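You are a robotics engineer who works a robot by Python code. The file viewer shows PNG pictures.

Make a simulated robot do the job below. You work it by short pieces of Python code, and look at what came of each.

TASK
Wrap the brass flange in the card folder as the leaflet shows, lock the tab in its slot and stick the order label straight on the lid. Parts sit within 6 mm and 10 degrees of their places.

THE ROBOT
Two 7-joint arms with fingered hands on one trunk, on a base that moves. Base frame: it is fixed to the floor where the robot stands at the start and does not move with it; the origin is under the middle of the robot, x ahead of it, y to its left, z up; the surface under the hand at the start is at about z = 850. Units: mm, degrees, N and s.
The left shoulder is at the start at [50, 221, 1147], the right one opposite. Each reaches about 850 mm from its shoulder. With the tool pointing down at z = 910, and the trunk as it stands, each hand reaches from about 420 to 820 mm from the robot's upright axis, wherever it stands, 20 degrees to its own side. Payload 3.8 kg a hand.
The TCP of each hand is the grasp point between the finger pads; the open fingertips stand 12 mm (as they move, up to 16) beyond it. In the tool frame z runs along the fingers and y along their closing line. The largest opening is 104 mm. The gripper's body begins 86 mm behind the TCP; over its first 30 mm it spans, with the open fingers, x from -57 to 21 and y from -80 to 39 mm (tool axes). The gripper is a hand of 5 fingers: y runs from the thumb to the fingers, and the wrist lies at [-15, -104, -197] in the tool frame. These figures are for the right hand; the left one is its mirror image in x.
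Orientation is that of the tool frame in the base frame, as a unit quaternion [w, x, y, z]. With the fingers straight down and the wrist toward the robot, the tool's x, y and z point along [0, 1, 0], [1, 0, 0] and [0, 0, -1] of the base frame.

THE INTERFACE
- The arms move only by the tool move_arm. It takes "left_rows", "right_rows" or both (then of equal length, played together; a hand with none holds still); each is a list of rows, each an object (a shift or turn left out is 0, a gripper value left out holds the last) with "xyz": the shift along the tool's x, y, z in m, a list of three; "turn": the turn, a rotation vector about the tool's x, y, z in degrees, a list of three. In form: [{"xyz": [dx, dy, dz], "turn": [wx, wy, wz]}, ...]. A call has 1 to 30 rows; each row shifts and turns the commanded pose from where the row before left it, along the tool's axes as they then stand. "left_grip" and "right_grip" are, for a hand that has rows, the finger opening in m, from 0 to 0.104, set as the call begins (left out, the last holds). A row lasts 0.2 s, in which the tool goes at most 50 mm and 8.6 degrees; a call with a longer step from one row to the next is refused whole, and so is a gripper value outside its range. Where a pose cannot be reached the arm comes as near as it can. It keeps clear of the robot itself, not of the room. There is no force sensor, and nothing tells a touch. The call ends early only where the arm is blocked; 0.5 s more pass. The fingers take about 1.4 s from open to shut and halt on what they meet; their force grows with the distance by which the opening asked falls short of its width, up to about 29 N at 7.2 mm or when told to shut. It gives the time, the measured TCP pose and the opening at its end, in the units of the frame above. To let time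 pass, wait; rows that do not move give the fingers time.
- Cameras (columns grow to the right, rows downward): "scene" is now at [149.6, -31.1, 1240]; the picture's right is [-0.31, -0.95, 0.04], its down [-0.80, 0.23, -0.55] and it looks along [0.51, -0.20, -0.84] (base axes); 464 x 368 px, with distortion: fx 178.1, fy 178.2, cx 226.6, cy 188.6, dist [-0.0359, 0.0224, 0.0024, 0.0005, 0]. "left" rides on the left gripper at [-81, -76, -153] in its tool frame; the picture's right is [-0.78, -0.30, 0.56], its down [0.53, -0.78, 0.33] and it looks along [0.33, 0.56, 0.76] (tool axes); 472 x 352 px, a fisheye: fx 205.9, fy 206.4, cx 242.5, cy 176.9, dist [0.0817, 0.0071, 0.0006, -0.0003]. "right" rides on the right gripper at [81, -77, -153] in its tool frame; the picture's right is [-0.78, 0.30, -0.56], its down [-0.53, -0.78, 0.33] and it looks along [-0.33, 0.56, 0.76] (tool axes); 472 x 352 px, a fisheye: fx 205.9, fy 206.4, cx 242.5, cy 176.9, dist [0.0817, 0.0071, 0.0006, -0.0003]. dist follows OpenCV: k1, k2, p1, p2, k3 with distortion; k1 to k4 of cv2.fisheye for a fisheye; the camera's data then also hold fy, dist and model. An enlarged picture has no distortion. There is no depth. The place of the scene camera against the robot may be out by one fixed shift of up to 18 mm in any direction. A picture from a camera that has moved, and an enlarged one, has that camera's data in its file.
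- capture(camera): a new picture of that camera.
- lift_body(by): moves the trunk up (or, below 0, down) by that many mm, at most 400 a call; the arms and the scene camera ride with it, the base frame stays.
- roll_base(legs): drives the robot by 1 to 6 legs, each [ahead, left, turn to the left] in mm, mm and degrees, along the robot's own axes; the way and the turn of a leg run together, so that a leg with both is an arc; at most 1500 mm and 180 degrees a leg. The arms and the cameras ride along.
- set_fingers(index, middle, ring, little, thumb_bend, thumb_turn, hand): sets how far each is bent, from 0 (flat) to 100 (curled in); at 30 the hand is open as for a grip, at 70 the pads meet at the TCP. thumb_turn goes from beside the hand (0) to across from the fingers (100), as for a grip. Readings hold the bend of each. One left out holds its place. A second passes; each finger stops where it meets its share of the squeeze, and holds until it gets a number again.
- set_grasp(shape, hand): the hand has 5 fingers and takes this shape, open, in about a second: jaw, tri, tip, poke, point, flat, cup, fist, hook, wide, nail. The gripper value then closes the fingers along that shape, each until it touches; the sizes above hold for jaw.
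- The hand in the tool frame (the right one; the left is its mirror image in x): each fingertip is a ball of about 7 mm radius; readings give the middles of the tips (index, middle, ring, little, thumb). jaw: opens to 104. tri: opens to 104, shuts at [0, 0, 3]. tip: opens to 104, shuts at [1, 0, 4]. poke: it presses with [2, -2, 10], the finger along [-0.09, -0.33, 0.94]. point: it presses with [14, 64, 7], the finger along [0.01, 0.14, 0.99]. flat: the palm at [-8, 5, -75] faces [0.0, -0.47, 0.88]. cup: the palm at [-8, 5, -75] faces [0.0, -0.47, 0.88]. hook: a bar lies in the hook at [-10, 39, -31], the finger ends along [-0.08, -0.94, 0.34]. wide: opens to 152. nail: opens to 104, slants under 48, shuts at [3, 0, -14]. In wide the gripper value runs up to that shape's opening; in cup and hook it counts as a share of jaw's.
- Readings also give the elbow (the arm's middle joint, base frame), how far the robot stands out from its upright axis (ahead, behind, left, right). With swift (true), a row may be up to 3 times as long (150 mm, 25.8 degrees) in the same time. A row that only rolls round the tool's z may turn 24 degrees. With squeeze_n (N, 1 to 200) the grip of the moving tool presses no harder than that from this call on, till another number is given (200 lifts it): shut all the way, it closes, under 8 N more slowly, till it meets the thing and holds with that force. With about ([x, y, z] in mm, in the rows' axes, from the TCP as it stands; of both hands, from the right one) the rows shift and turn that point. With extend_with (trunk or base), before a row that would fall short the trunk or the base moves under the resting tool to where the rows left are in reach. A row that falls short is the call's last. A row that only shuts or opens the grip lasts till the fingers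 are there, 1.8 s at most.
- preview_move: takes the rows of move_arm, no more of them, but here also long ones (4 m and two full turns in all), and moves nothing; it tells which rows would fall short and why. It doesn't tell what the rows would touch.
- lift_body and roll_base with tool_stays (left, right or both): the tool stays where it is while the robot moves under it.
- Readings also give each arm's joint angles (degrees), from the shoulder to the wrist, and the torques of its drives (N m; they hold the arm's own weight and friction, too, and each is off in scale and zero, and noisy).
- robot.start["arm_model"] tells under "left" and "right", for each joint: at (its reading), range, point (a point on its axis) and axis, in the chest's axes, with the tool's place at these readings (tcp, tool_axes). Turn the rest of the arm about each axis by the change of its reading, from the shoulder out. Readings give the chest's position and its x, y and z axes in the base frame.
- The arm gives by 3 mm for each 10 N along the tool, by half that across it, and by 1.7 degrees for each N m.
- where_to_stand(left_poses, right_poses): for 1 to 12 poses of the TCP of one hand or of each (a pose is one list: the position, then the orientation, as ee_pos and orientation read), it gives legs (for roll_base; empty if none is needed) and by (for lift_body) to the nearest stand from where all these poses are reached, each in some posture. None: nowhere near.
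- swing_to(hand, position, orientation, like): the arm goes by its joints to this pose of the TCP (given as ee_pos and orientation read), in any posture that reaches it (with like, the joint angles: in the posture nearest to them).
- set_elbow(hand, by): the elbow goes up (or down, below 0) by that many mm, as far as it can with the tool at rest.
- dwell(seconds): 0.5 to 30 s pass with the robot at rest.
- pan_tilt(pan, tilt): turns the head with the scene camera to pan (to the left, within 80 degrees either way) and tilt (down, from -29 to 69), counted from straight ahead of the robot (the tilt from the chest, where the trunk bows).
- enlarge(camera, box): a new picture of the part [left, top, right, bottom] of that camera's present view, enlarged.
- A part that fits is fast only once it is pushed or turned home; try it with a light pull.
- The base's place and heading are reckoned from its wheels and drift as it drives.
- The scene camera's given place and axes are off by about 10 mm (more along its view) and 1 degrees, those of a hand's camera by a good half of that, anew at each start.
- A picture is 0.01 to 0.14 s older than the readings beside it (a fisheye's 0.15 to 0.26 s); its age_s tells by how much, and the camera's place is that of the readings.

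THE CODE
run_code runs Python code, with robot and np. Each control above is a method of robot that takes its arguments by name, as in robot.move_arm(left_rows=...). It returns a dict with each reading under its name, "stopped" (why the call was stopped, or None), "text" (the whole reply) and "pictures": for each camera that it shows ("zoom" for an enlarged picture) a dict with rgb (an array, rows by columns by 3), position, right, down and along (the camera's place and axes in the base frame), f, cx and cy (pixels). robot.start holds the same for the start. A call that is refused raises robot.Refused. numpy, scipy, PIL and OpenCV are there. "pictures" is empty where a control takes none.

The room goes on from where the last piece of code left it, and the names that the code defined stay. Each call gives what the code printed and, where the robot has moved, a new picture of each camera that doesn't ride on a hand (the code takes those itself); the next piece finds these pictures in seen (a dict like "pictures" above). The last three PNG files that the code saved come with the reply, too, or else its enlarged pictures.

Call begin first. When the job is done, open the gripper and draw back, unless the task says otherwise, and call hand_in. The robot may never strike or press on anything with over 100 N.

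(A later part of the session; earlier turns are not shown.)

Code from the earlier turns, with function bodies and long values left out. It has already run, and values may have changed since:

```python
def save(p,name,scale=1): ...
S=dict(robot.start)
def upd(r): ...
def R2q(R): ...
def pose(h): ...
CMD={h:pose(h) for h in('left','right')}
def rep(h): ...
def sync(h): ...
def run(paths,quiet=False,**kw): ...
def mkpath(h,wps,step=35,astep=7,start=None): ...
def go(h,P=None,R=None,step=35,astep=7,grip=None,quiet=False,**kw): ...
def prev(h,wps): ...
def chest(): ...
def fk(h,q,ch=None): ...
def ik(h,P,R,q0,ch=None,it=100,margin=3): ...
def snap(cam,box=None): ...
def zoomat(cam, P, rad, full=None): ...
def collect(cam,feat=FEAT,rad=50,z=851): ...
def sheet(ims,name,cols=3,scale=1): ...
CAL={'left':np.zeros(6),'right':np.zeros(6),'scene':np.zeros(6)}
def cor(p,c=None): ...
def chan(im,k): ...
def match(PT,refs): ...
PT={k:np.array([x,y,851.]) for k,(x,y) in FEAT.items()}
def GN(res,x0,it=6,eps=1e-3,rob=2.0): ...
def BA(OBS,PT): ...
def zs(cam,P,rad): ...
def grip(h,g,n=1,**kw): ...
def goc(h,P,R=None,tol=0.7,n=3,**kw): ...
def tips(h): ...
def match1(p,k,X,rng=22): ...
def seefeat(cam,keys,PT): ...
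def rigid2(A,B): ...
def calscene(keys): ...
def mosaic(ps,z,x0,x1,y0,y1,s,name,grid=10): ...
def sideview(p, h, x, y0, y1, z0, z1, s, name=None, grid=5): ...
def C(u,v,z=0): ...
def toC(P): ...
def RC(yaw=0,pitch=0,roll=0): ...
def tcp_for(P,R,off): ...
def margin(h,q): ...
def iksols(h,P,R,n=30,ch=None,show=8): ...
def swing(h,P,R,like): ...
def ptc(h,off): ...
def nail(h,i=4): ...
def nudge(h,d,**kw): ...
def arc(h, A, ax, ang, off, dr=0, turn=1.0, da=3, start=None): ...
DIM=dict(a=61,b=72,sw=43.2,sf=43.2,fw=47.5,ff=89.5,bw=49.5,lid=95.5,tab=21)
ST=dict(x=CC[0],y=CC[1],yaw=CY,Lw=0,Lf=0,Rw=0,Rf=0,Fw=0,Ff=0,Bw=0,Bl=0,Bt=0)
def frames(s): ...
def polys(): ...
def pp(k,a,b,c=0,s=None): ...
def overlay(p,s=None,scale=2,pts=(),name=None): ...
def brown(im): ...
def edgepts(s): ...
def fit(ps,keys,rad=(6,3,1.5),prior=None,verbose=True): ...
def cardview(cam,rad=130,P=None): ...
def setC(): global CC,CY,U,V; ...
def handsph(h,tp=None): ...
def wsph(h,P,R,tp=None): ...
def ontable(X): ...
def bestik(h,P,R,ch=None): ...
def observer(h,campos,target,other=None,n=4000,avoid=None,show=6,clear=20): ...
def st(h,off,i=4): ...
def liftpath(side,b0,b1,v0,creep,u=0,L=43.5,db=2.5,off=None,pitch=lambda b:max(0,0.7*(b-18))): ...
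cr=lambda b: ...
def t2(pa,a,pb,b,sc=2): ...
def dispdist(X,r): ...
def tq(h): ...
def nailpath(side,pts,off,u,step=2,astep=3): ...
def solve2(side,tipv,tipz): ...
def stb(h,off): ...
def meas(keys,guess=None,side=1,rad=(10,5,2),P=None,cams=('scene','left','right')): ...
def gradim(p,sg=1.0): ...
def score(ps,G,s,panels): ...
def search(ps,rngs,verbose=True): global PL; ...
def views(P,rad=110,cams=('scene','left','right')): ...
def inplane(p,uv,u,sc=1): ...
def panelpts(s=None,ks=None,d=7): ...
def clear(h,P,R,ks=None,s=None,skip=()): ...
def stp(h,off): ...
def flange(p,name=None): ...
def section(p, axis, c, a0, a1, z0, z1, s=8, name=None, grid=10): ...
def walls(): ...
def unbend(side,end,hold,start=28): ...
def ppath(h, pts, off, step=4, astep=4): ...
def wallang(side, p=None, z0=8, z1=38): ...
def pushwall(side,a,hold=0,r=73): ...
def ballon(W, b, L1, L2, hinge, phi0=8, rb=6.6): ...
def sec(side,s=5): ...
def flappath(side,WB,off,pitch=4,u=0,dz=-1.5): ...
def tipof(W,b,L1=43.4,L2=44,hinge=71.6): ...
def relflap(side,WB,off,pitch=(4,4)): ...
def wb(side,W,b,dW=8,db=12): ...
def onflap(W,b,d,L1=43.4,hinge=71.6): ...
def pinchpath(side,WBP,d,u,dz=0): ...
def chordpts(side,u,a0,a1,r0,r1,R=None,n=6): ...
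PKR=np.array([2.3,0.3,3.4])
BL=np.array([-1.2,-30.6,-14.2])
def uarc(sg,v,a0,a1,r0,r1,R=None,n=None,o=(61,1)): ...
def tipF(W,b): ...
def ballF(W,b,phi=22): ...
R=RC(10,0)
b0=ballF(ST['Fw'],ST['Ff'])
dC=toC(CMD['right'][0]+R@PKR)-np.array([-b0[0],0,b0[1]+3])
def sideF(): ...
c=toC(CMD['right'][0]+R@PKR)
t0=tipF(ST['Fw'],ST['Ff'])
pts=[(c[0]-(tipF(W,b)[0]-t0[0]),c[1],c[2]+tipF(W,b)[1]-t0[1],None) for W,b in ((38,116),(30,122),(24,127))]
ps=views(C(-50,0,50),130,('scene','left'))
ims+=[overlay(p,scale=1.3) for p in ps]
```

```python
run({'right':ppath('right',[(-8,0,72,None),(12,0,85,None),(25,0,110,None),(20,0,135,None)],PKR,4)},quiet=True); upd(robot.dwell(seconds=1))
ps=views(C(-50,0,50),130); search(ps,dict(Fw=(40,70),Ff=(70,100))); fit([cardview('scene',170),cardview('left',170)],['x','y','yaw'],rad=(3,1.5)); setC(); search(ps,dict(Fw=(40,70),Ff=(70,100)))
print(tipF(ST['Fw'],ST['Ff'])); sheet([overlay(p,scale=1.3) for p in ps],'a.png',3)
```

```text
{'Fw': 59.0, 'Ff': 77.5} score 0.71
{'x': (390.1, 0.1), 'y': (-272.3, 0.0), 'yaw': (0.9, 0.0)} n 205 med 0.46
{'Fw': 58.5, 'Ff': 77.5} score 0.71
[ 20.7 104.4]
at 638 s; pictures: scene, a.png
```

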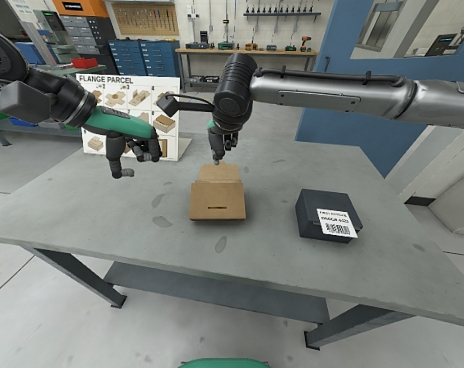

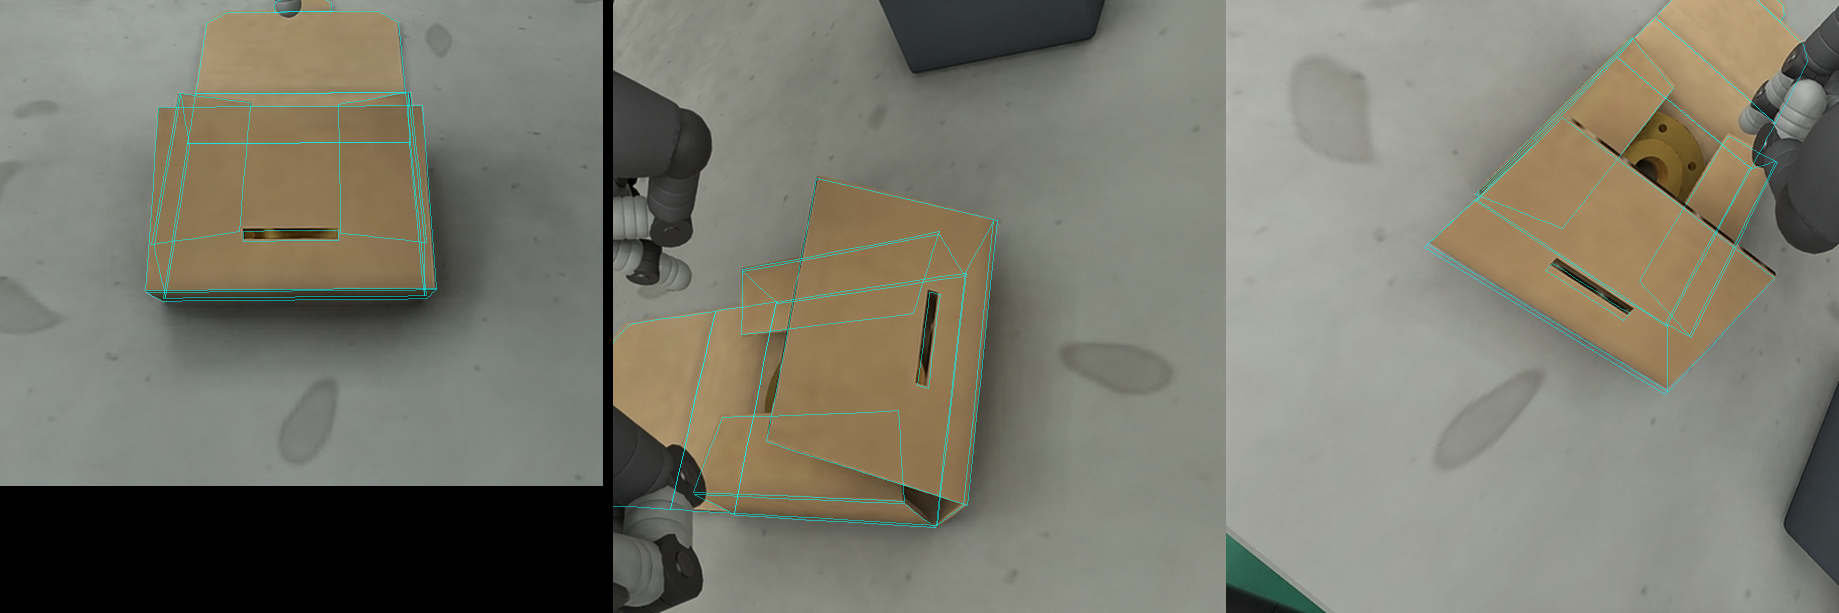

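```python
b0=ballF(ST['Fw'],ST['Ff'],0); R=RC(10,0)
run({'right':ppath('right',[(-b0[0],0,b0[1]+15,R),(-b0[0],0,b0[1]+6,R)],PKR,8,8)},quiet=True)
goc('right',tcp_for(C(-b0[0],0,b0[1]+3),R,PKR),R,step=3); stp('right',PKR)
c=toC(CMD['right'][0]+R@PKR)-[0,0,4.5]; t0=tipF(ST['Fw'],ST['Ff']); ims=[]
for WB,g in (([(58.5,77.5),(55,88),(48,102)],(48,102)),([(38,114),(32,120)],(33,118))):
    pts=[(c[0]-(tipF(W,b)[0]-t0[0]),c[1],c[2]+tipF(W,b)[1]-t0[1],None) for W,b in WB]
    run({'right':ppath('right',pts,PKR,2.5)},quiet=True); stp('right',PKR)
    ps=views(C(-50,0,50),130,('scene','left')); search(ps,dict(Fw=(g[0]-10,g[0]+15),Ff=(g[1]-15,g[1]+10))); print(tipF(ST['Fw'],ST['Ff'])); ims+=[overlay(ps[1],scale=1.3),zs('left',tips('right')[0],25)]
sheet(ims,'a.png',2)
```

```text
right at [ 368.5 -274.3  968.5] off [-0.4  0.7 -0.1] cmd [ 369.7 -274.4  966. ] rot [0.3 0.  0.1]
cmd [-20.6   0.6 112.1] meas [-21.8   0.7 114.6] tip [-23.4   1.4 115. ] [15.19, 0.69, 9.12, -0.8, -0.83, 0.14, -0.18]
cmd [-14.3   0.6  84.8] meas [-15.1   0.2  87.2] tip [-12.3  -0.2  86.6] [14.26, 0.54, 7.92, 0.21, -0.35, -0.01, -0.27]
{'Fw': 53.0, 'Ff': 99.5} score 0.72
[ 9.3 80.7]
cmd [-21.2   0.6  71.9] meas [-19.3   1.3  76.3] tip [-16.4   0.9  75.7] [13.28, -0.79, 7.43, 0.41, -0.02, -0.02, -0.28]
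{'Fw': 42.5, 'Ff': 114.0} score 0.65
[13.  69.2]
at 646 s; pictures: scene, a.png
```

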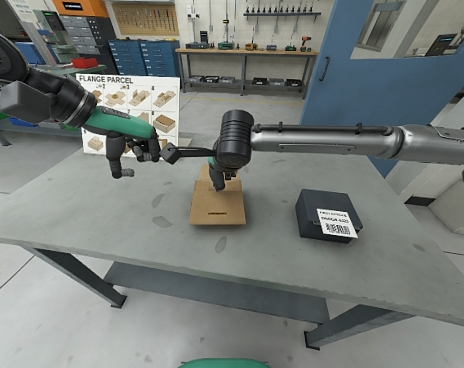

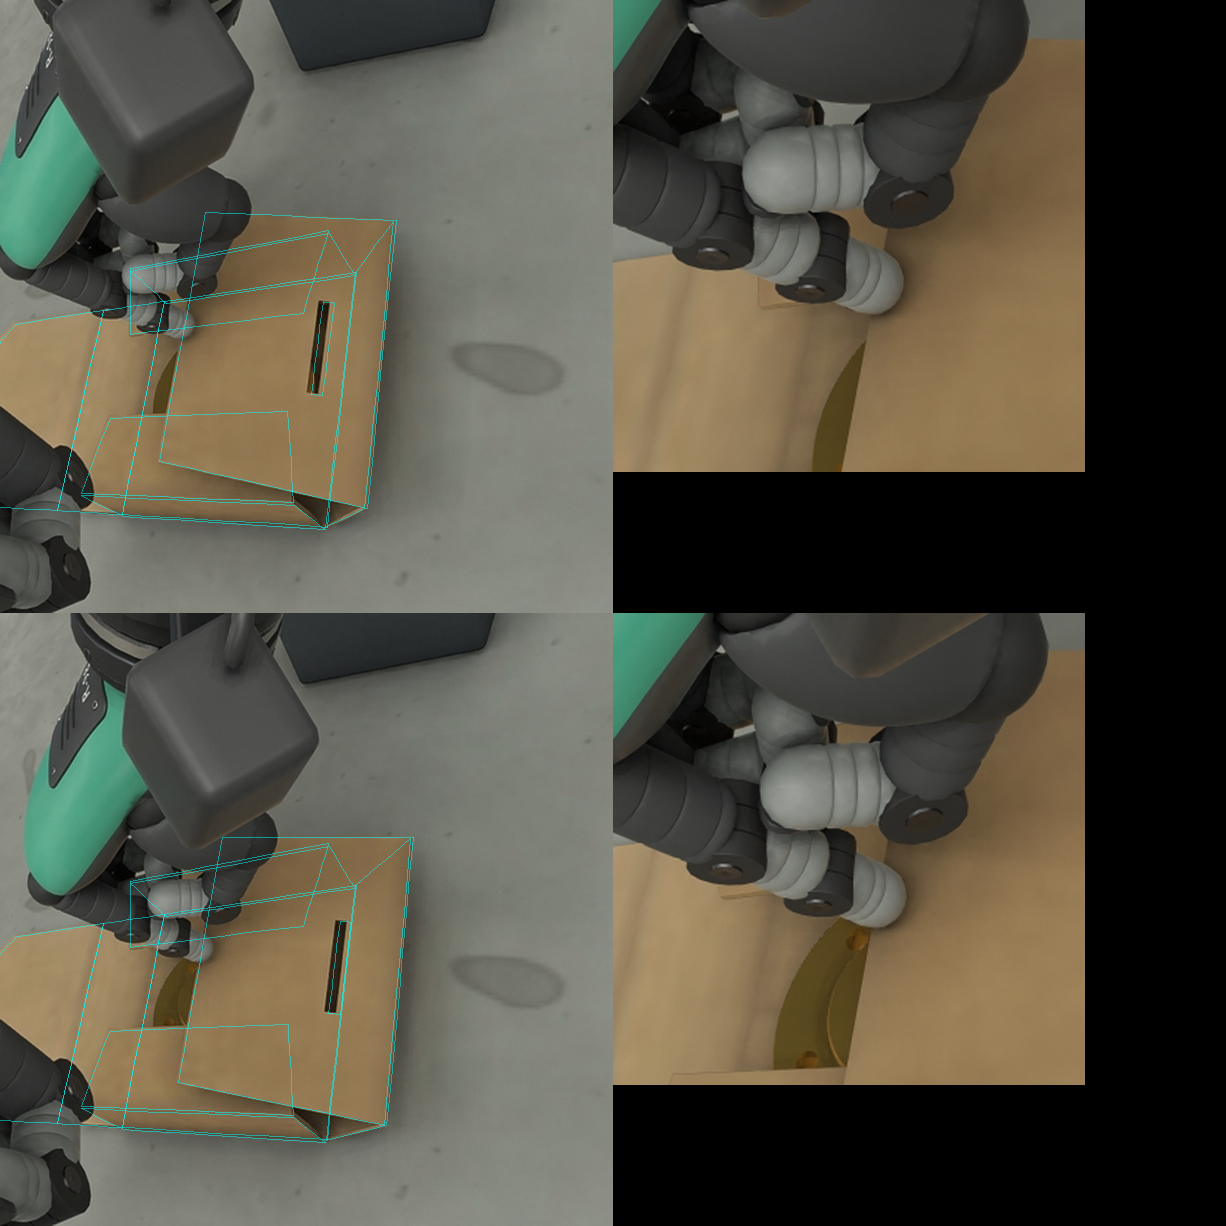

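```python
print(ST, DIM)
stp('right',PKR)
```

```text
{'x': 390.1369342379039, 'y': -272.3325850694455, 'yaw': 0.9328963095481242, 'Lw': 89.5, 'Lf': 91.0, 'Rw': 93.5, 'Rf': 89.5, 'Fw': 42.5, 'Ff': 114.0, 'Bw': 0, 'Bl': 0, 'Bt': 0} {'a': 61, 'b': 71.6, 'sw': 43.4, 'sf': 44, 'fw': 47.5, 'ff': 90.5, 'bw': 49.5, 'lid': 95.5, 'tab': 21}
cmd [-21.2   0.6  71.9] meas [-19.3   1.3  76.3] tip [-16.4   0.9  75.7] [13.28, -0.79, 7.43, 0.41, -0.02, -0.02, -0.28]
at 646 s; pictures: none, as the robot has not moved
```

```python
ps=views(C(-40,0,40),130)
sheet([overlay(p,scale=1) for p in ps],'a.png',3,1)
```

```text
at 646 s; pictures: a.png
```

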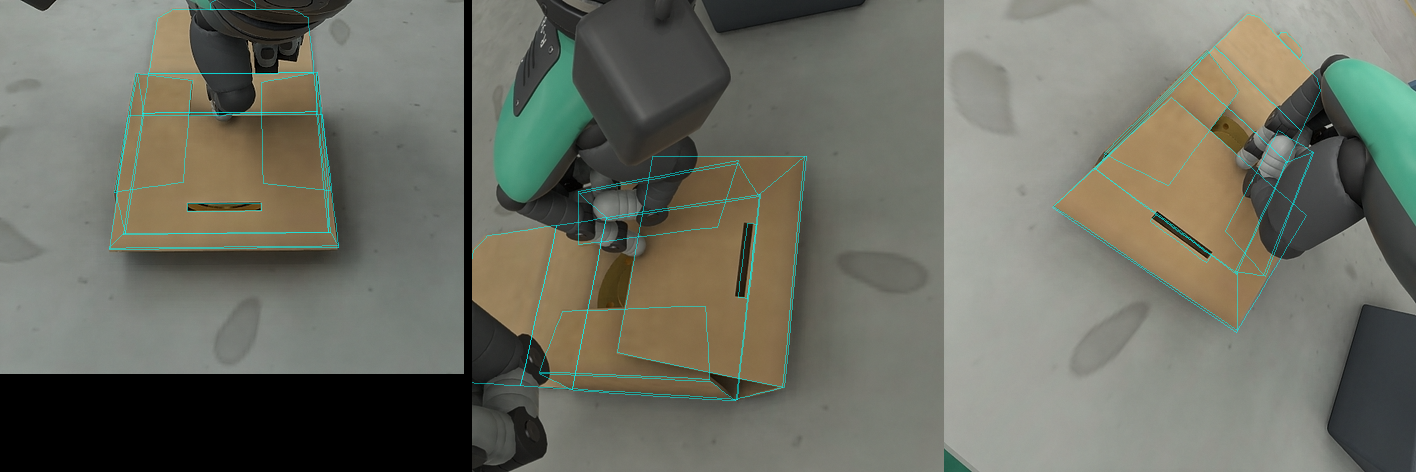

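```python
for W,b in [(42.5,114),(35,119.5),(30,123),(25,126),(20,129)]:
    t=tipF(W,b); top=np.array([61+47.5*np.cos(np.radians(W)),1+47.5*np.sin(np.radians(W))]); 
    print(W,b,np.round(t,1),'z at u=-60',round(top[1]+(top[0]-60)*np.tan(np.radians(180-W-b)),1))
run({'right':ppath('right',[(-27,0.6,70,None)],PKR,step=1.5)},quiet=True); stp('right',PKR)
ps=views(C(-40,0,40),130); search(ps,dict(Fw=(25,45),Ff=(110,130)))
sheet([overlay(p,scale=1) for p in ps],'a.png',3,1)
```

```text
42.5 114 [13.  69.2] z at u=-60 48.8
35 119.5 [18.2 67.2] z at u=-60 47.3
30 123 [21.5 65.8] z at u=-60 46.2
25 126 [24.9 64.9] z at u=-60 45.5
20 129 [28.1 63.9] z at u=-60 44.7
cmd [-27.    0.6  70. ] meas [-26.    1.1  73.1] tip [-27.7   1.7  73.7] [12.74, -0.49, 7.19, 0.93, 0.12, 0.04, -0.3]
{'Fw': 28.0, 'Ff': 122.0} score 0.65
at 647 s; pictures: scene, a.png
```

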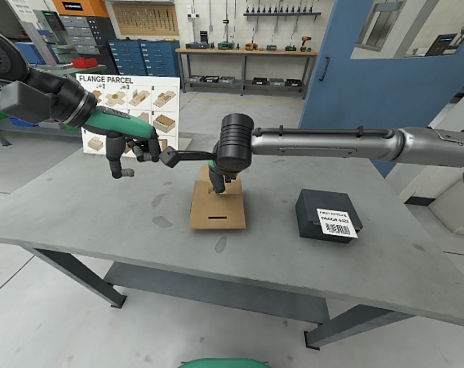

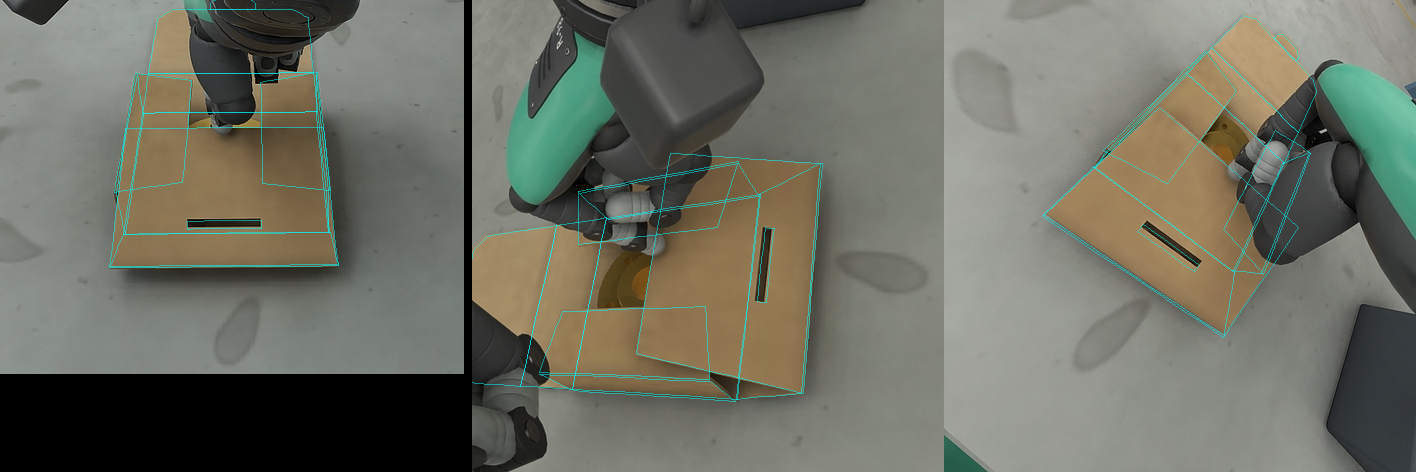

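```python
run({'right':ppath('right',[(-31,0.6,66.5,None)],PKR,step=1.5)},quiet=True); stp('right',PKR)
ps=views(C(-40,0,40),130); search(ps,dict(Fw=(10,35),Ff=(115,135)))
sheet([overlay(p,scale=1) for p in ps],'a.png',3,1)
```

```text
cmd [-31.    0.6  66.5] meas [-30.5   0.7  71.8] tip [-30.8   0.1  72.3] [10.84, -0.37, 5.39, 1.14, 0.52, -0.13, -0.35]
{'Fw': 26.5, 'Ff': 123.0} score 0.64
at 649 s; pictures: scene, a.png
```

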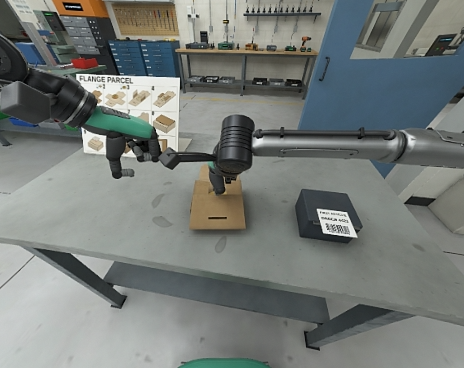

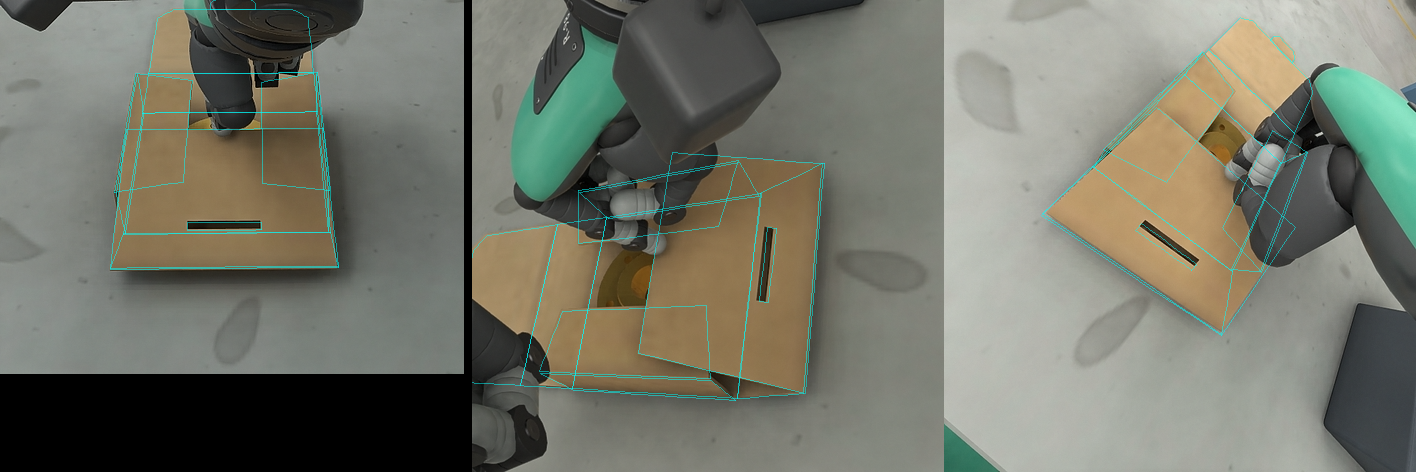

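```python
run({'right':ppath('right',[(-29,0.6,74,None),(-30,0.6,90,None),(-32,0.6,110,None),(-34,0.6,135,None),(-30,0.6,160,None)],PKR,step=3)},quiet=True); stp('right',PKR)
ps=views(C(-50,0,50),140); search(ps,dict(Fw=(25,70),Ff=(70,110)))
sheet([overlay(p,scale=1) for p in ps],'a.png',3,1)
```

```text
cmd [-30.    0.6 160. ] meas [-30.3   1.  162.7] tip [-29.5   2.  163.7] [15.27, 0.05, 9.26, -1.77, -0.72, 0.09, -0.28]
{'Fw': 41.5, 'Ff': 92.5} score 0.69
at 656 s; pictures: scene, a.png
```

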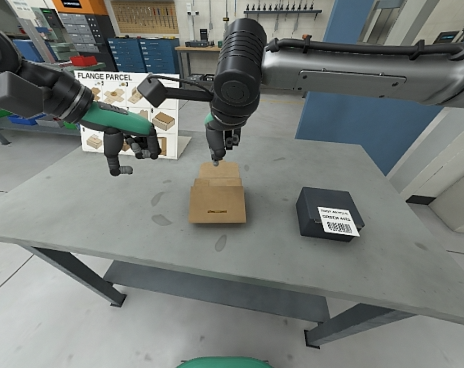

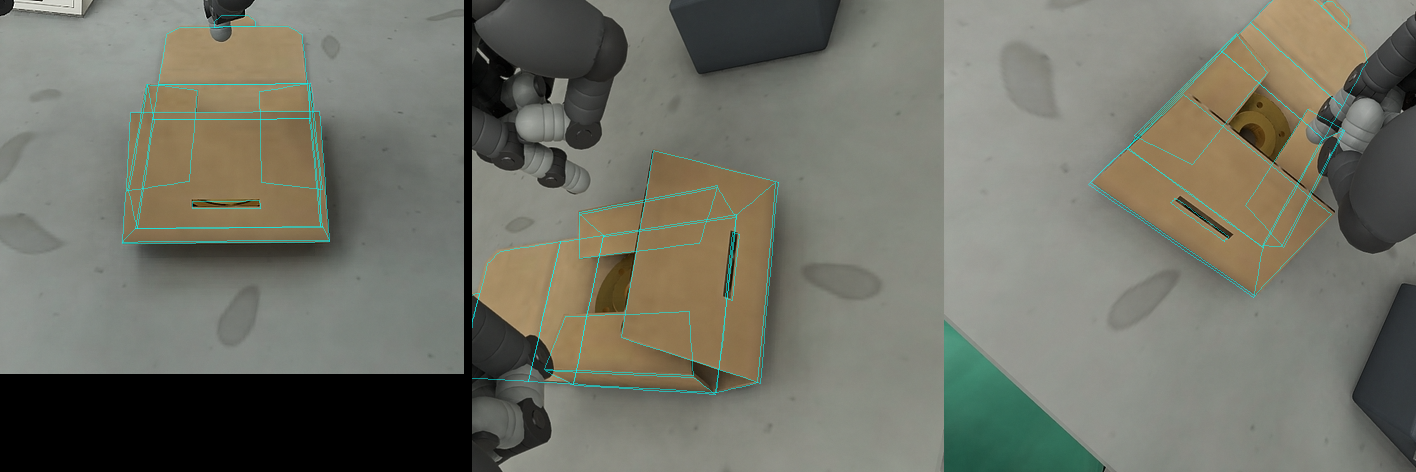

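```python
rep('left'); rep('right')
print({k:v for k,v in S.items() if 'chest' in k or 'base' in k or 'stand' in k})
print(S['right_joint angles'] if 'right_joint angles' in S else [k for k in S])
for h,sg in (('right',1),('left',-1)):
    q0=S[h+'_joint angles']
    for (u,z,yaw,pit) in [(213,-6,90,0),(200,60,90,0),(213,-6,0,0),(230,0,0,20),(170,110,0,0),(70,170,0,0),(75,30,0,0)]:
        q,e=ik(h,C(u,0,z),RC(sg*yaw,pit),q0); print(h,u,z,yaw,pit,np.round(q),round(e,1),round(margin(h,q).min()))
```

```text
left pos [ 319.4 -132.7 1026.8] err [1.4 1.8 0.5] [-0.   0.1 -0.1] gap 35.9 q [115.6  67.7 -96.5 116.8 104.5 -59.   -6.9] t 656.2
right pos [ 360.  -274.2 1016.6] err [-0.3  0.3  2.7] [0.4 0.1 0. ] gap 0.0 q [108.4  28.8 -89.7 107.7  65.6 -78.7  71.2] t 656.2
{'stands out': [552.0, 360.0, 549.0, 392.0], 'chest position': [-135.6, -291.9, 1153.9], 'chest axes': [[0.9901, 0.0022, -0.1401], [-0.0023, 1.0, 0.0], [0.1401, 0.0003, 0.9901]]}
[108.4, 28.8, -89.7, 107.7, 65.6, -78.7, 71.2]
right 213 -6 90 0 [ 86.  -8. -72.   6. 107. -68. -86.] 100.7 4
right 200 60 90 0 [ 92.  -8. -71.   7. 107. -74. -82.] 80.4 5
right 213 -6 0 0 [ 87. -10. -94.  20.  64. -48.  41.] 24.9 13
right 230 0 0 20 [ 89.  -8. -91.  20.  77. -62.  31.] 95.2 15
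right 170 110 0 0 [ 98.   1. -88.  44.  62. -65.  48.] 0.0 24
right 70 170 0 0 [106.  17. -89.  81.  64. -78.  66.] 0.0 37
right 75 30 0 0 [ 92.  17. -94.  80.  50. -69.  71.] 0.0 40
left 213 -6 90 0 [ 87.  -5. -79.   5. 115. -70. -88.] 91.4 3
left 200 60 90 0 [ 93.  -5. -78.   5. 115. -76. -84.] 72.2 3
left 213 -6 0 0 [ 87.  -7. -88.  20.  61. -49.  38.] 10.9 16
left 230 0 0 20 [ 89. -12. -98.   5.  90. -61.  21.] 84.7 3
left 170 110 0 0 [102.   9. -97.  52.  69. -62.  52.] 0.0 32
left 70 170 0 0 [113.  23. -97.  86.  69. -73.  68.] 0.0 42
left 75 30 0 0 [  97.   22. -100.   85.   54.  -66.   74.] 0.0 45
at 656 s; pictures: none, as the robot has not moved
```

```python
r=upd(robot.pan_tilt(pan=0,tilt=65)); p=cor(snap('scene')); save(p,'a.png',2)
print(p['position'])
print(PT); print(CAL)
print(robot.where_to_stand(right_poses=[list(C(213,0,-6))+R2q(RC(90,0)),list(C(200,0,60))+R2q(RC(90,0)),list(C(230,0,20))+R2q(RC(0,10)),list(C(-60,0,40))+R2q(RC(0,0))])['text'])
```

```text
[ -17.5 -297.4 1203. ]
{'lf_b': array([ 441.5, -132. ,  853. ]), 'lf_f': array([ 338.9, -134.9,  852.8]), 'i_lb': array([ 453.5, -220.4,  852.6]), 'i_lf': array([ 333.6, -224.1,  852.5]), 'i_rb': array([ 458. , -364.8,  853.1]), 'i_rf': array([ 337.8, -368.5,  852.9]), 'rf_b': array([ 448.6, -451. ,  853.4]), 'rf_f': array([ 345. , -451.6,  853.3]), 'lid_l': array([ 594.2, -224.7,  852.8]), 'lid_r': array([ 596.7, -354.9,  853.5]), 'tab': array([ 613.5, -289.2,  853.2]), 'slot': array([ 258.2, -295.2,  852.9]), 'ff_r': array([ 198.1, -362.4,  853.6]), 'st1': array([487.6, -88.5, 851.2]), 'st2': array([ 318.7, -115.9,  850.7]), 'st3': array([ 780. , -268.9,  850.8]), 'st4': array([ 627.1, -506.7,  850.4])}
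{'left': array([ 1.4,  8.4, -2.4, -0.3, -0.2, -0.4]), 'right': array([-4.4,  0.6,  0.9,  0.1,  0. , -0.5]), 'scene': array([  3.2,  -5.7, -16.5,  -0.1,   0.2,   0.1])}
legs: [[75.0, -75.0, 0.0], [0.0, 0.0, 30.0]]
by: -100.0
at 658 s; pictures: scene, a.png
```

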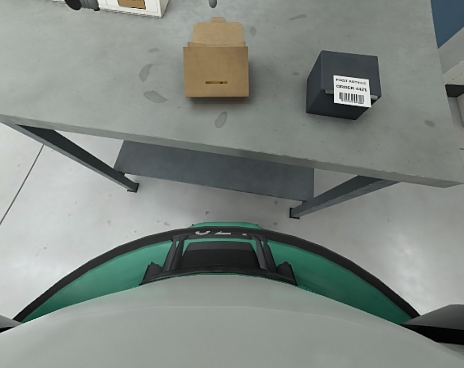

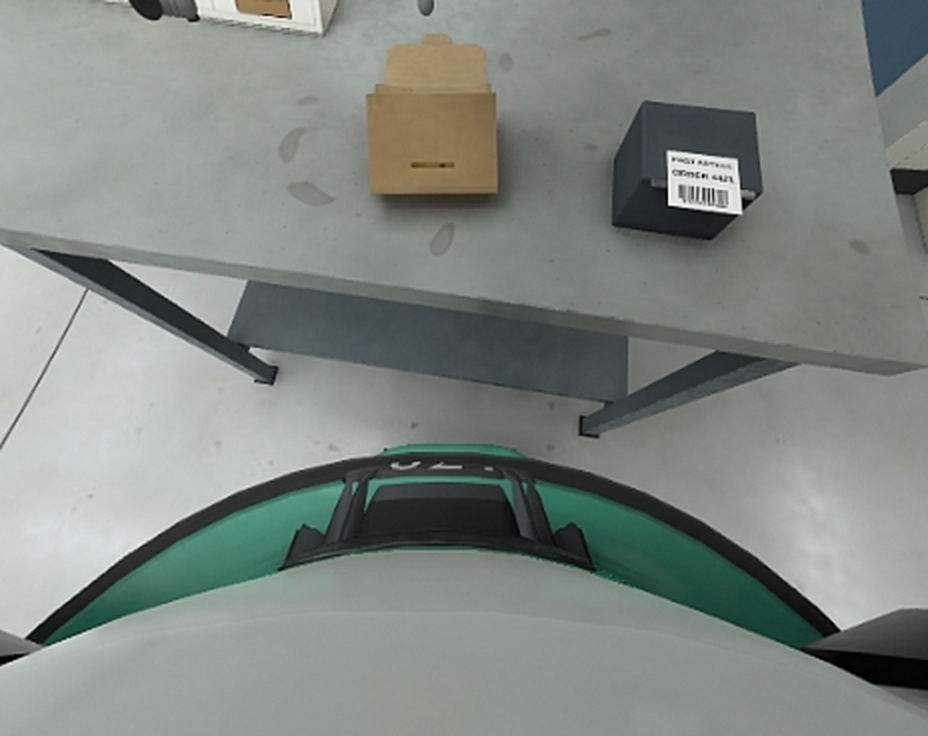

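```python
r=upd(robot.pan_tilt(pan=0,tilt=35))
r=upd(robot.roll_base(legs=[[120,0,0]])); print(r['text'][:600])
sync('left'); sync('right'); rep('left'); rep('right')
print({k:v for k,v in S.items() if 'chest' in k or 'base' in k or 'stand' in k})
ps=views(C(40,0,30),190)
sheet([overlay(p,scale=1) for p in ps],'a.png',3,1)
```

```text
clock: 661.0
left_ee_pos: [434.8, -131.8, 1025.6]
left_orientation: [-0.001, 0.954, 0.301, 0.0]
left_finger_gap: 35.9
left_shape: fingers
left_bend: [100.0, 93.0, 95.0, 96.0, 39.0, 100.0]
left_fingertips: [[-6.3, -4.6, -58.2], [8.6, -3.7, -46.9], [24.7, -7.8, -54.5], [37.5, -7.9, -62.0], [-1.2, -31.8, -14.4]]
left_joint angles: [115.6, 67.7, -96.5, 116.8, 104.5, -59.0, -6.9]
left_joint torques: [16.66, -1.64, 7.46, -1.65, 0.3, 0.58, 0.0]
left_elbow: [148.9, 188.6, 1187.4]
right_ee_pos: [476.4, -273.8, 1015.8]
right_orientation: [-0.003, 0.636, 0.772, 0.001]
right_finger_gap: 0.0
right_shape: p
left pos [ 434.8 -131.8 1025.6] err [ 0.6 -0.3 -0.4] [0. 0. 0.] gap 35.9 q [115.6  67.7 -96.5 116.8 104.5 -59.   -6.9] t 661.0
right pos [ 476.4 -273.8 1015.8] err [-0.   0.1 -0.5] [0. 0. 0.] gap 0.0 q [108.3  28.8 -89.7 107.6  65.6 -78.7  71.2] t 661.0
{'stands out': [553.0, 369.0, 549.0, 391.0], 'chest position': [-18.1, -291.0, 1152.4], 'chest axes': [[0.99, 0.0038, -0.1412], [-0.0038, 1.0, -0.0001], [0.1412, 0.0006, 0.99]]}
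at 661 s; pictures: scene, a.png
```

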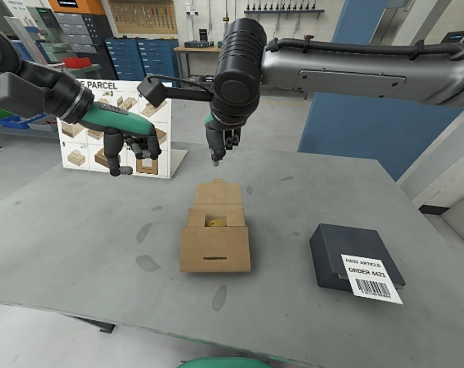

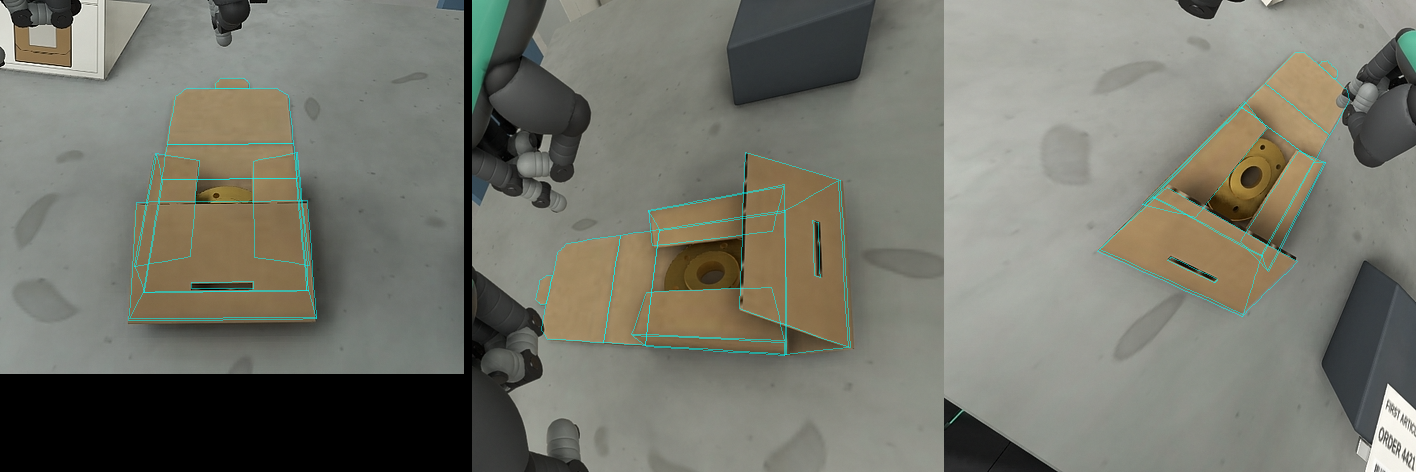

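```python
fit(ps,['x','y','yaw']); setC()
upd(robot.set_grasp(shape='nail',hand='right')); grip('right',48,n=5)
print(S['right_fingertips'],S['right_finger_gap'])
for h,sg in (('right',1),):
    q0=S[h+'_joint angles']
    for (u,z,yaw,pit) in [(213,-6,90,0),(200,60,90,0),(213,-6,0,0),(230,0,0,20),(170,110,0,0),(70,170,0,0),(75,30,0,0)]:
        q,e=ik(h,C(u,0,z),RC(sg*yaw,pit),q0); print(h,u,z,yaw,pit,np.round(q),round(e,1),round(margin(h,q).min()))
print(prev('right',[(C(150,0,120),RC(90,0)),(C(213,0,-6),RC(90,0))]))
print(clear('right',C(150,0,120),RC(90,0)),clear('right',C(213,0,10),RC(90,0)))
```

```text
{'x': (389.7, 0.0), 'y': (-271.4, 0.0), 'yaw': (1.1, 0.0)} n 485 med 0.34
[[0.6, 30.1, -14.0], [-8.7, -4.5, -47.5], [-24.5, -6.4, -55.8], [-35.8, -8.2, -61.9], [0.7, -31.9, -14.6]] 48.0
right 213 -6 90 0 [ 85.  -8. -58.  11.  91. -74. -81.] 2.0 9
right 200 60 90 0 [ 89.   6. -76.  38. 107. -73. -65.] 0.0 29
right 213 -6 0 0 [ 88.  13. -94.  70.  48. -64.  69.] 0.0 36
right 230 0 0 20 [ 90.  -9. -88.  24.  74. -70.  34.] 0.2 14
right 170 110 0 0 [101.  19. -92.  87.  58. -76.  72.] 0.0 39
right 70 170 0 0 [111.  25. -92. 109.  66. -85.  84.] 0.0 30
right 75 30 0 0 [ 94.  25. -98. 108.  46. -79.  89.] 0.0 36
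every row is in reach
right fingertips at the last pose, as now bent (base frame): [[601.0, -236.0, 859.0], [612.0, -271.0, 892.0], [628.0, -274.0, 901.0], [639.0, -274.0, 907.0], [602.0, -299.0, 859.0]]
{'card': 122, 'i': 27, 'table': 125, 'disp': 237, 'other': 93} {'card': 15, 'i': 27, 'table': 15, 'disp': 200, 'other': 170}
at 665 s; pictures: scene
```

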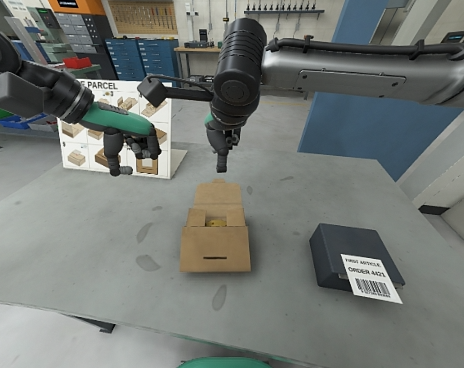

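```python
t0=S['clock']; r=upd(robot.roll_base(legs=[[30,10,0]])); print(r['stopped'],S['clock']-t0)
sync('left'); sync('right')
go('left',C(150,190,150),RC(-60,0))
go('right',C(170,0,130),RC(90,0))
go('right',C(213,0,45),RC(90,0))
ps=views(C(130,0,10),130)
fit(ps,['x','y','yaw']); setC()
sheet([overlay(p,scale=1) for p in ps],'a.png',3,1)
```

```text
stopped in leg 1: the robot was blocked (the scanner: something stands in the base's way); the commanded pose is now the measured one 2.5
left pos [ 536.5  -82.  1000.2] err [ 0.4 -3.4 -0.3] [-0.   0.1  0.2] gap 35.9 q [107.2  57.2 -94.9  88.6 113.8 -60.7 -32. ] t 668.2
right pos [ 560.4 -268.5  980.6] err [ 0.7 -0.3  0.1] [ 0.2  0.2 -0. ] gap 48.0 q [ 93.9  16.3 -75.7  58.4 108.5 -75.1 -51.7] t 671.1
right pos [ 605.1 -267.7  896.6] err [ 2.5 -0.3  1.1] [ 0.2  0.2 -0.1] gap 48.0 q [ 89.3   1.  -75.9  27.3 108.5 -74.3 -70.7] t 672.4
{'x': (389.7, 0.1), 'y': (-271.9, 0.1), 'yaw': (1.1, 0.0)} n 355 med 0.41
at 672 s; pictures: scene, a.png
```

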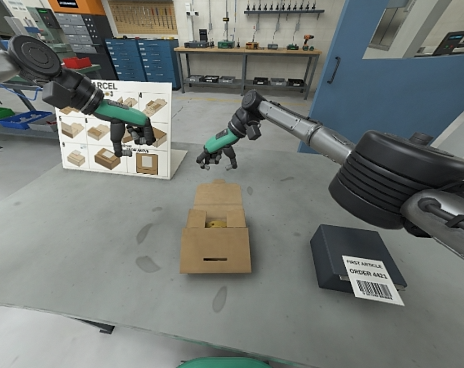

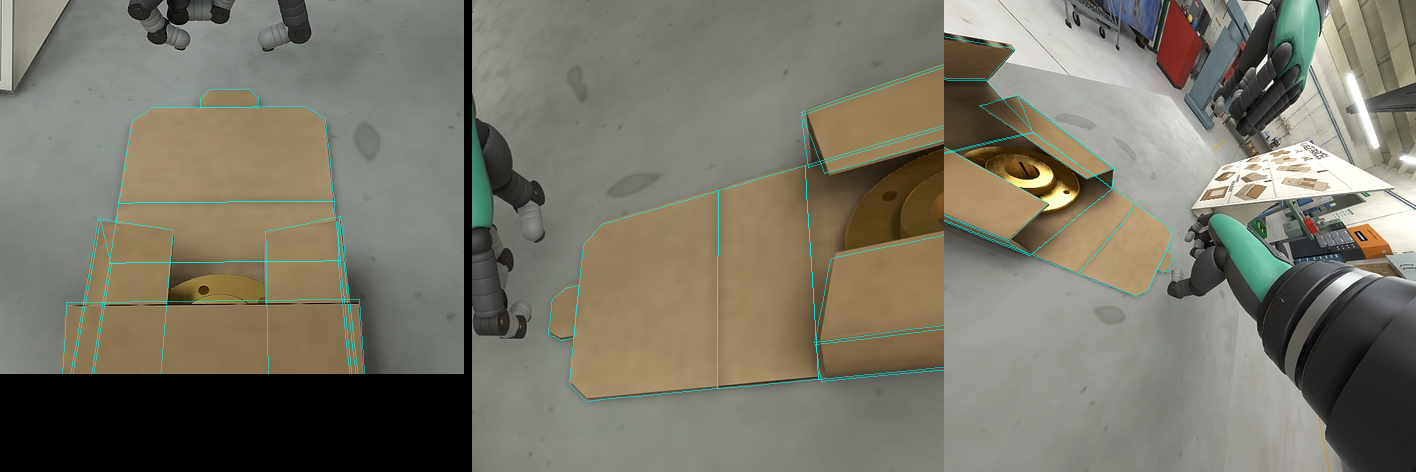

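```python
NM=np.array([0.65,-0.9,-5.2])
go('left',C(215,150,110),RC(-70,0))
R=RC(90,0)
goc('right',tcp_for(C(213.5,0,6),R,NM),R,step=8)
rep('right'); print(toC(pose('right')[0]+pose('right')[1]@nail('right',0)),toC(pose('right')[0]+pose('right')[1]@nail('right',4)))
ps=views(C(213,0,5),55)
sheet([overlay(p,scale=1.3) for p in ps],'a.png',3,1)
```

```text
left pos [ 604.6 -118.8  959.1] err [ 2.8 -0.9 -1.4] [-0.1  0.1  0. ] gap 35.9 q [100.1  38.4 -92.4  62.5 120.3 -64.8 -51.6] t 673.4
right at [ 602.8 -267.3  851.8] off [-1.  -0.3  0.5] cmd [ 603.5 -266.1  850.5] rot [ 0.2  0.2 -0.3]
right pos [ 602.8 -267.3  851.8] err [-0.7 -1.2  1.3] [ 0.2  0.2 -0.3] gap 48.0 q [ 85.8  -3.2 -74.7  19.1 107.4 -72.4 -76.8] t 676.6
[212.7  26.7   6.7] [212.4 -27.3   6.3]
at 677 s; pictures: scene, a.png
```

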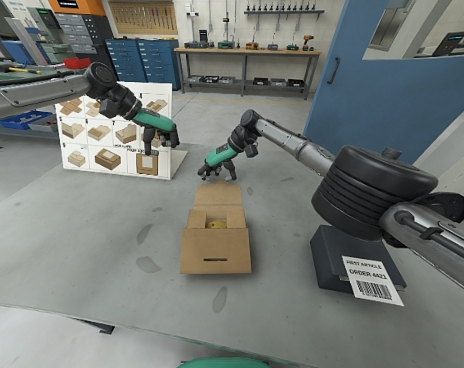

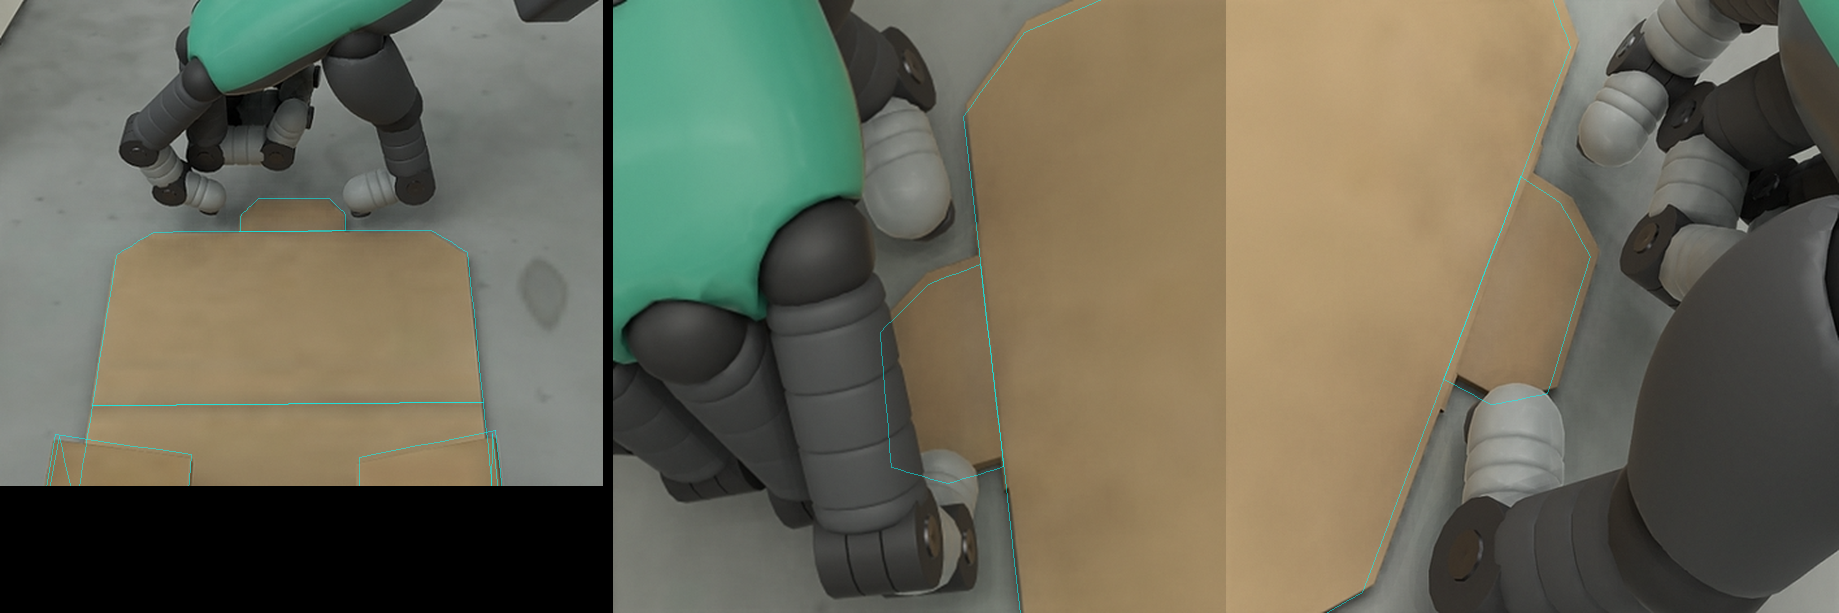

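```python
nudge('right',[1,-2,0]); stp('right',NM)
for i in range(4):
    nudge('right',[0,0,-2]); stp('right',NM)
ps=views(C(213,0,5),45)
sheet([overlay(p,scale=1.3) for p in ps],'a.png',3,1)
```

```text
cmd [214.2  -1.    5.2] meas [213.9  -0.7   6. ] tip [214.1  30.3  14.9] [19.92, -1.56, 3.81, 1.76, 0.56, -0.01, -0.25]
cmd [214.2  -1.    3.2] meas [214.2  -1.1   4.2] tip [214.4  29.9  13. ] [20.63, -0.9, 3.6, 2.13, 0.62, 0.12, -0.23]
cmd [214.2  -1.    1.2] meas [213.8  -1.1   2.4] tip [214.   29.9  11.3] [20.28, -0.72, 3.23, 1.6, 0.52, -0.02, -0.29]
cmd [214.2  -1.   -0.8] meas [214.1  -1.4  -1.7] tip [214.3  29.6   7.2] [19.72, -0.23, 3.82, 1.95, 0.53, 0.09, -0.24]
cmd [214.2  -1.   -2.8] meas [214.3  -1.3  -1.9] tip [214.5  29.7   7. ] [18.56, -1.61, 2.8, 1.67, 0.39, 0.01, -0.2]
at 680 s; pictures: scene, a.png
```

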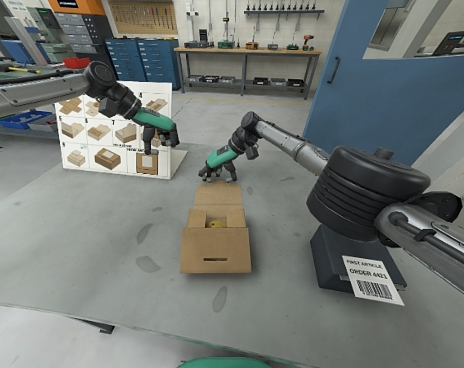

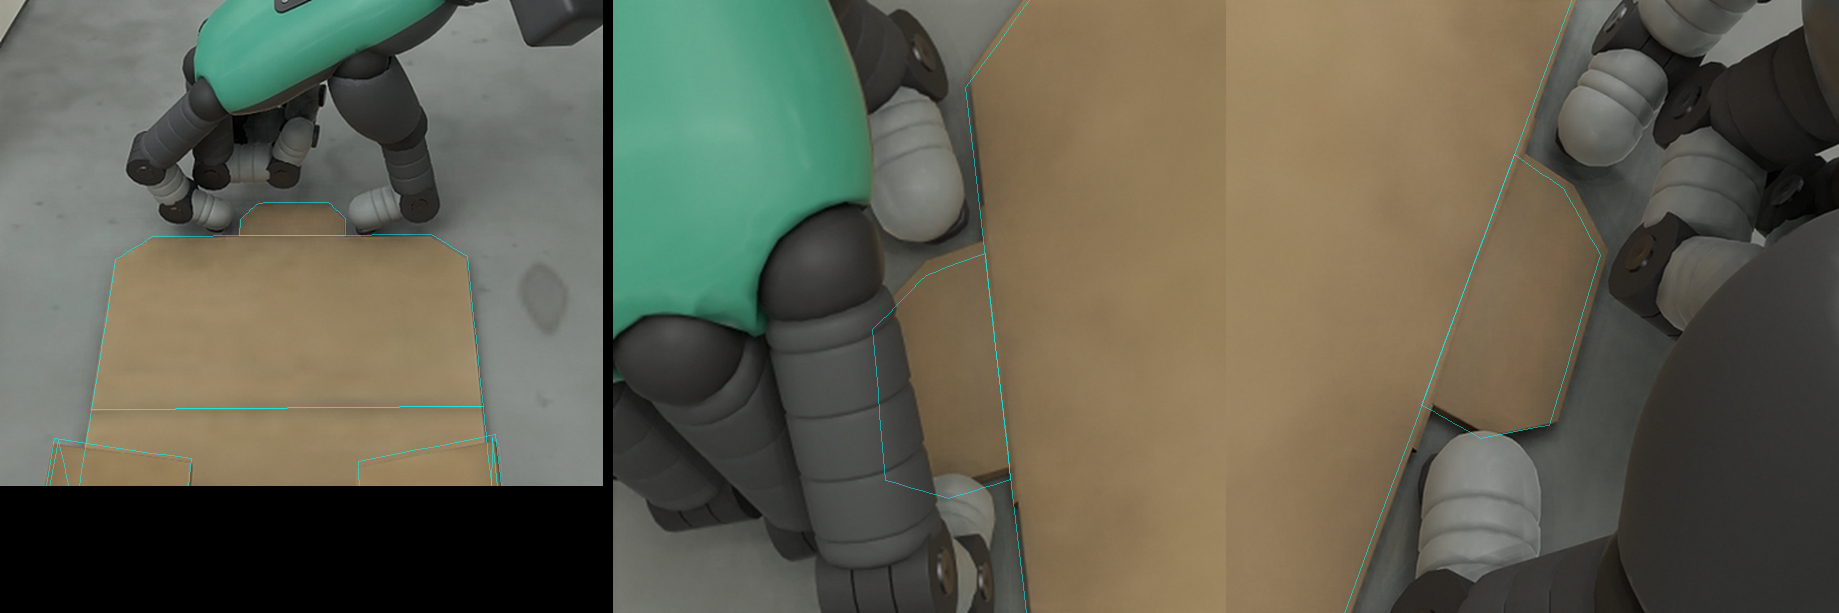

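```python
nudge('right',[0,0,-0.7])
grip('right',0,n=1,squeeze_n=7); print(S['right_finger_gap'],S['right_fingertips'][0],S['right_fingertips'][4]); stp('right',NM)
ps=views(C(213,0,5),45)
nudge('right',[-0.3,0,8]); print(S['right_finger_gap']); stp('right',NM)
ps2=views(C(213,0,5),45)
sheet([overlay(p,scale=1) for p in ps+ps2],'a.png',3,1)
```

```text
38.9 [2.5, 26.0, -13.9] [1.0, -28.0, -14.6]
cmd [214.2  -1.   -3.5] meas [213.8   0.3  -1.7] tip [212.1  27.2   7.1] [16.98, -0.8, 2.2, 1.59, 0.16, -0.43, -0.18]
37.2
cmd [213.9  -1.    4.5] meas [213.4  -1.    3.5] tip [213.1  26.7  12.5] [18.88, -1.3, 4.24, 1.71, 0.57, -0.26, -0.22]
at 681 s; pictures: scene, a.png
```

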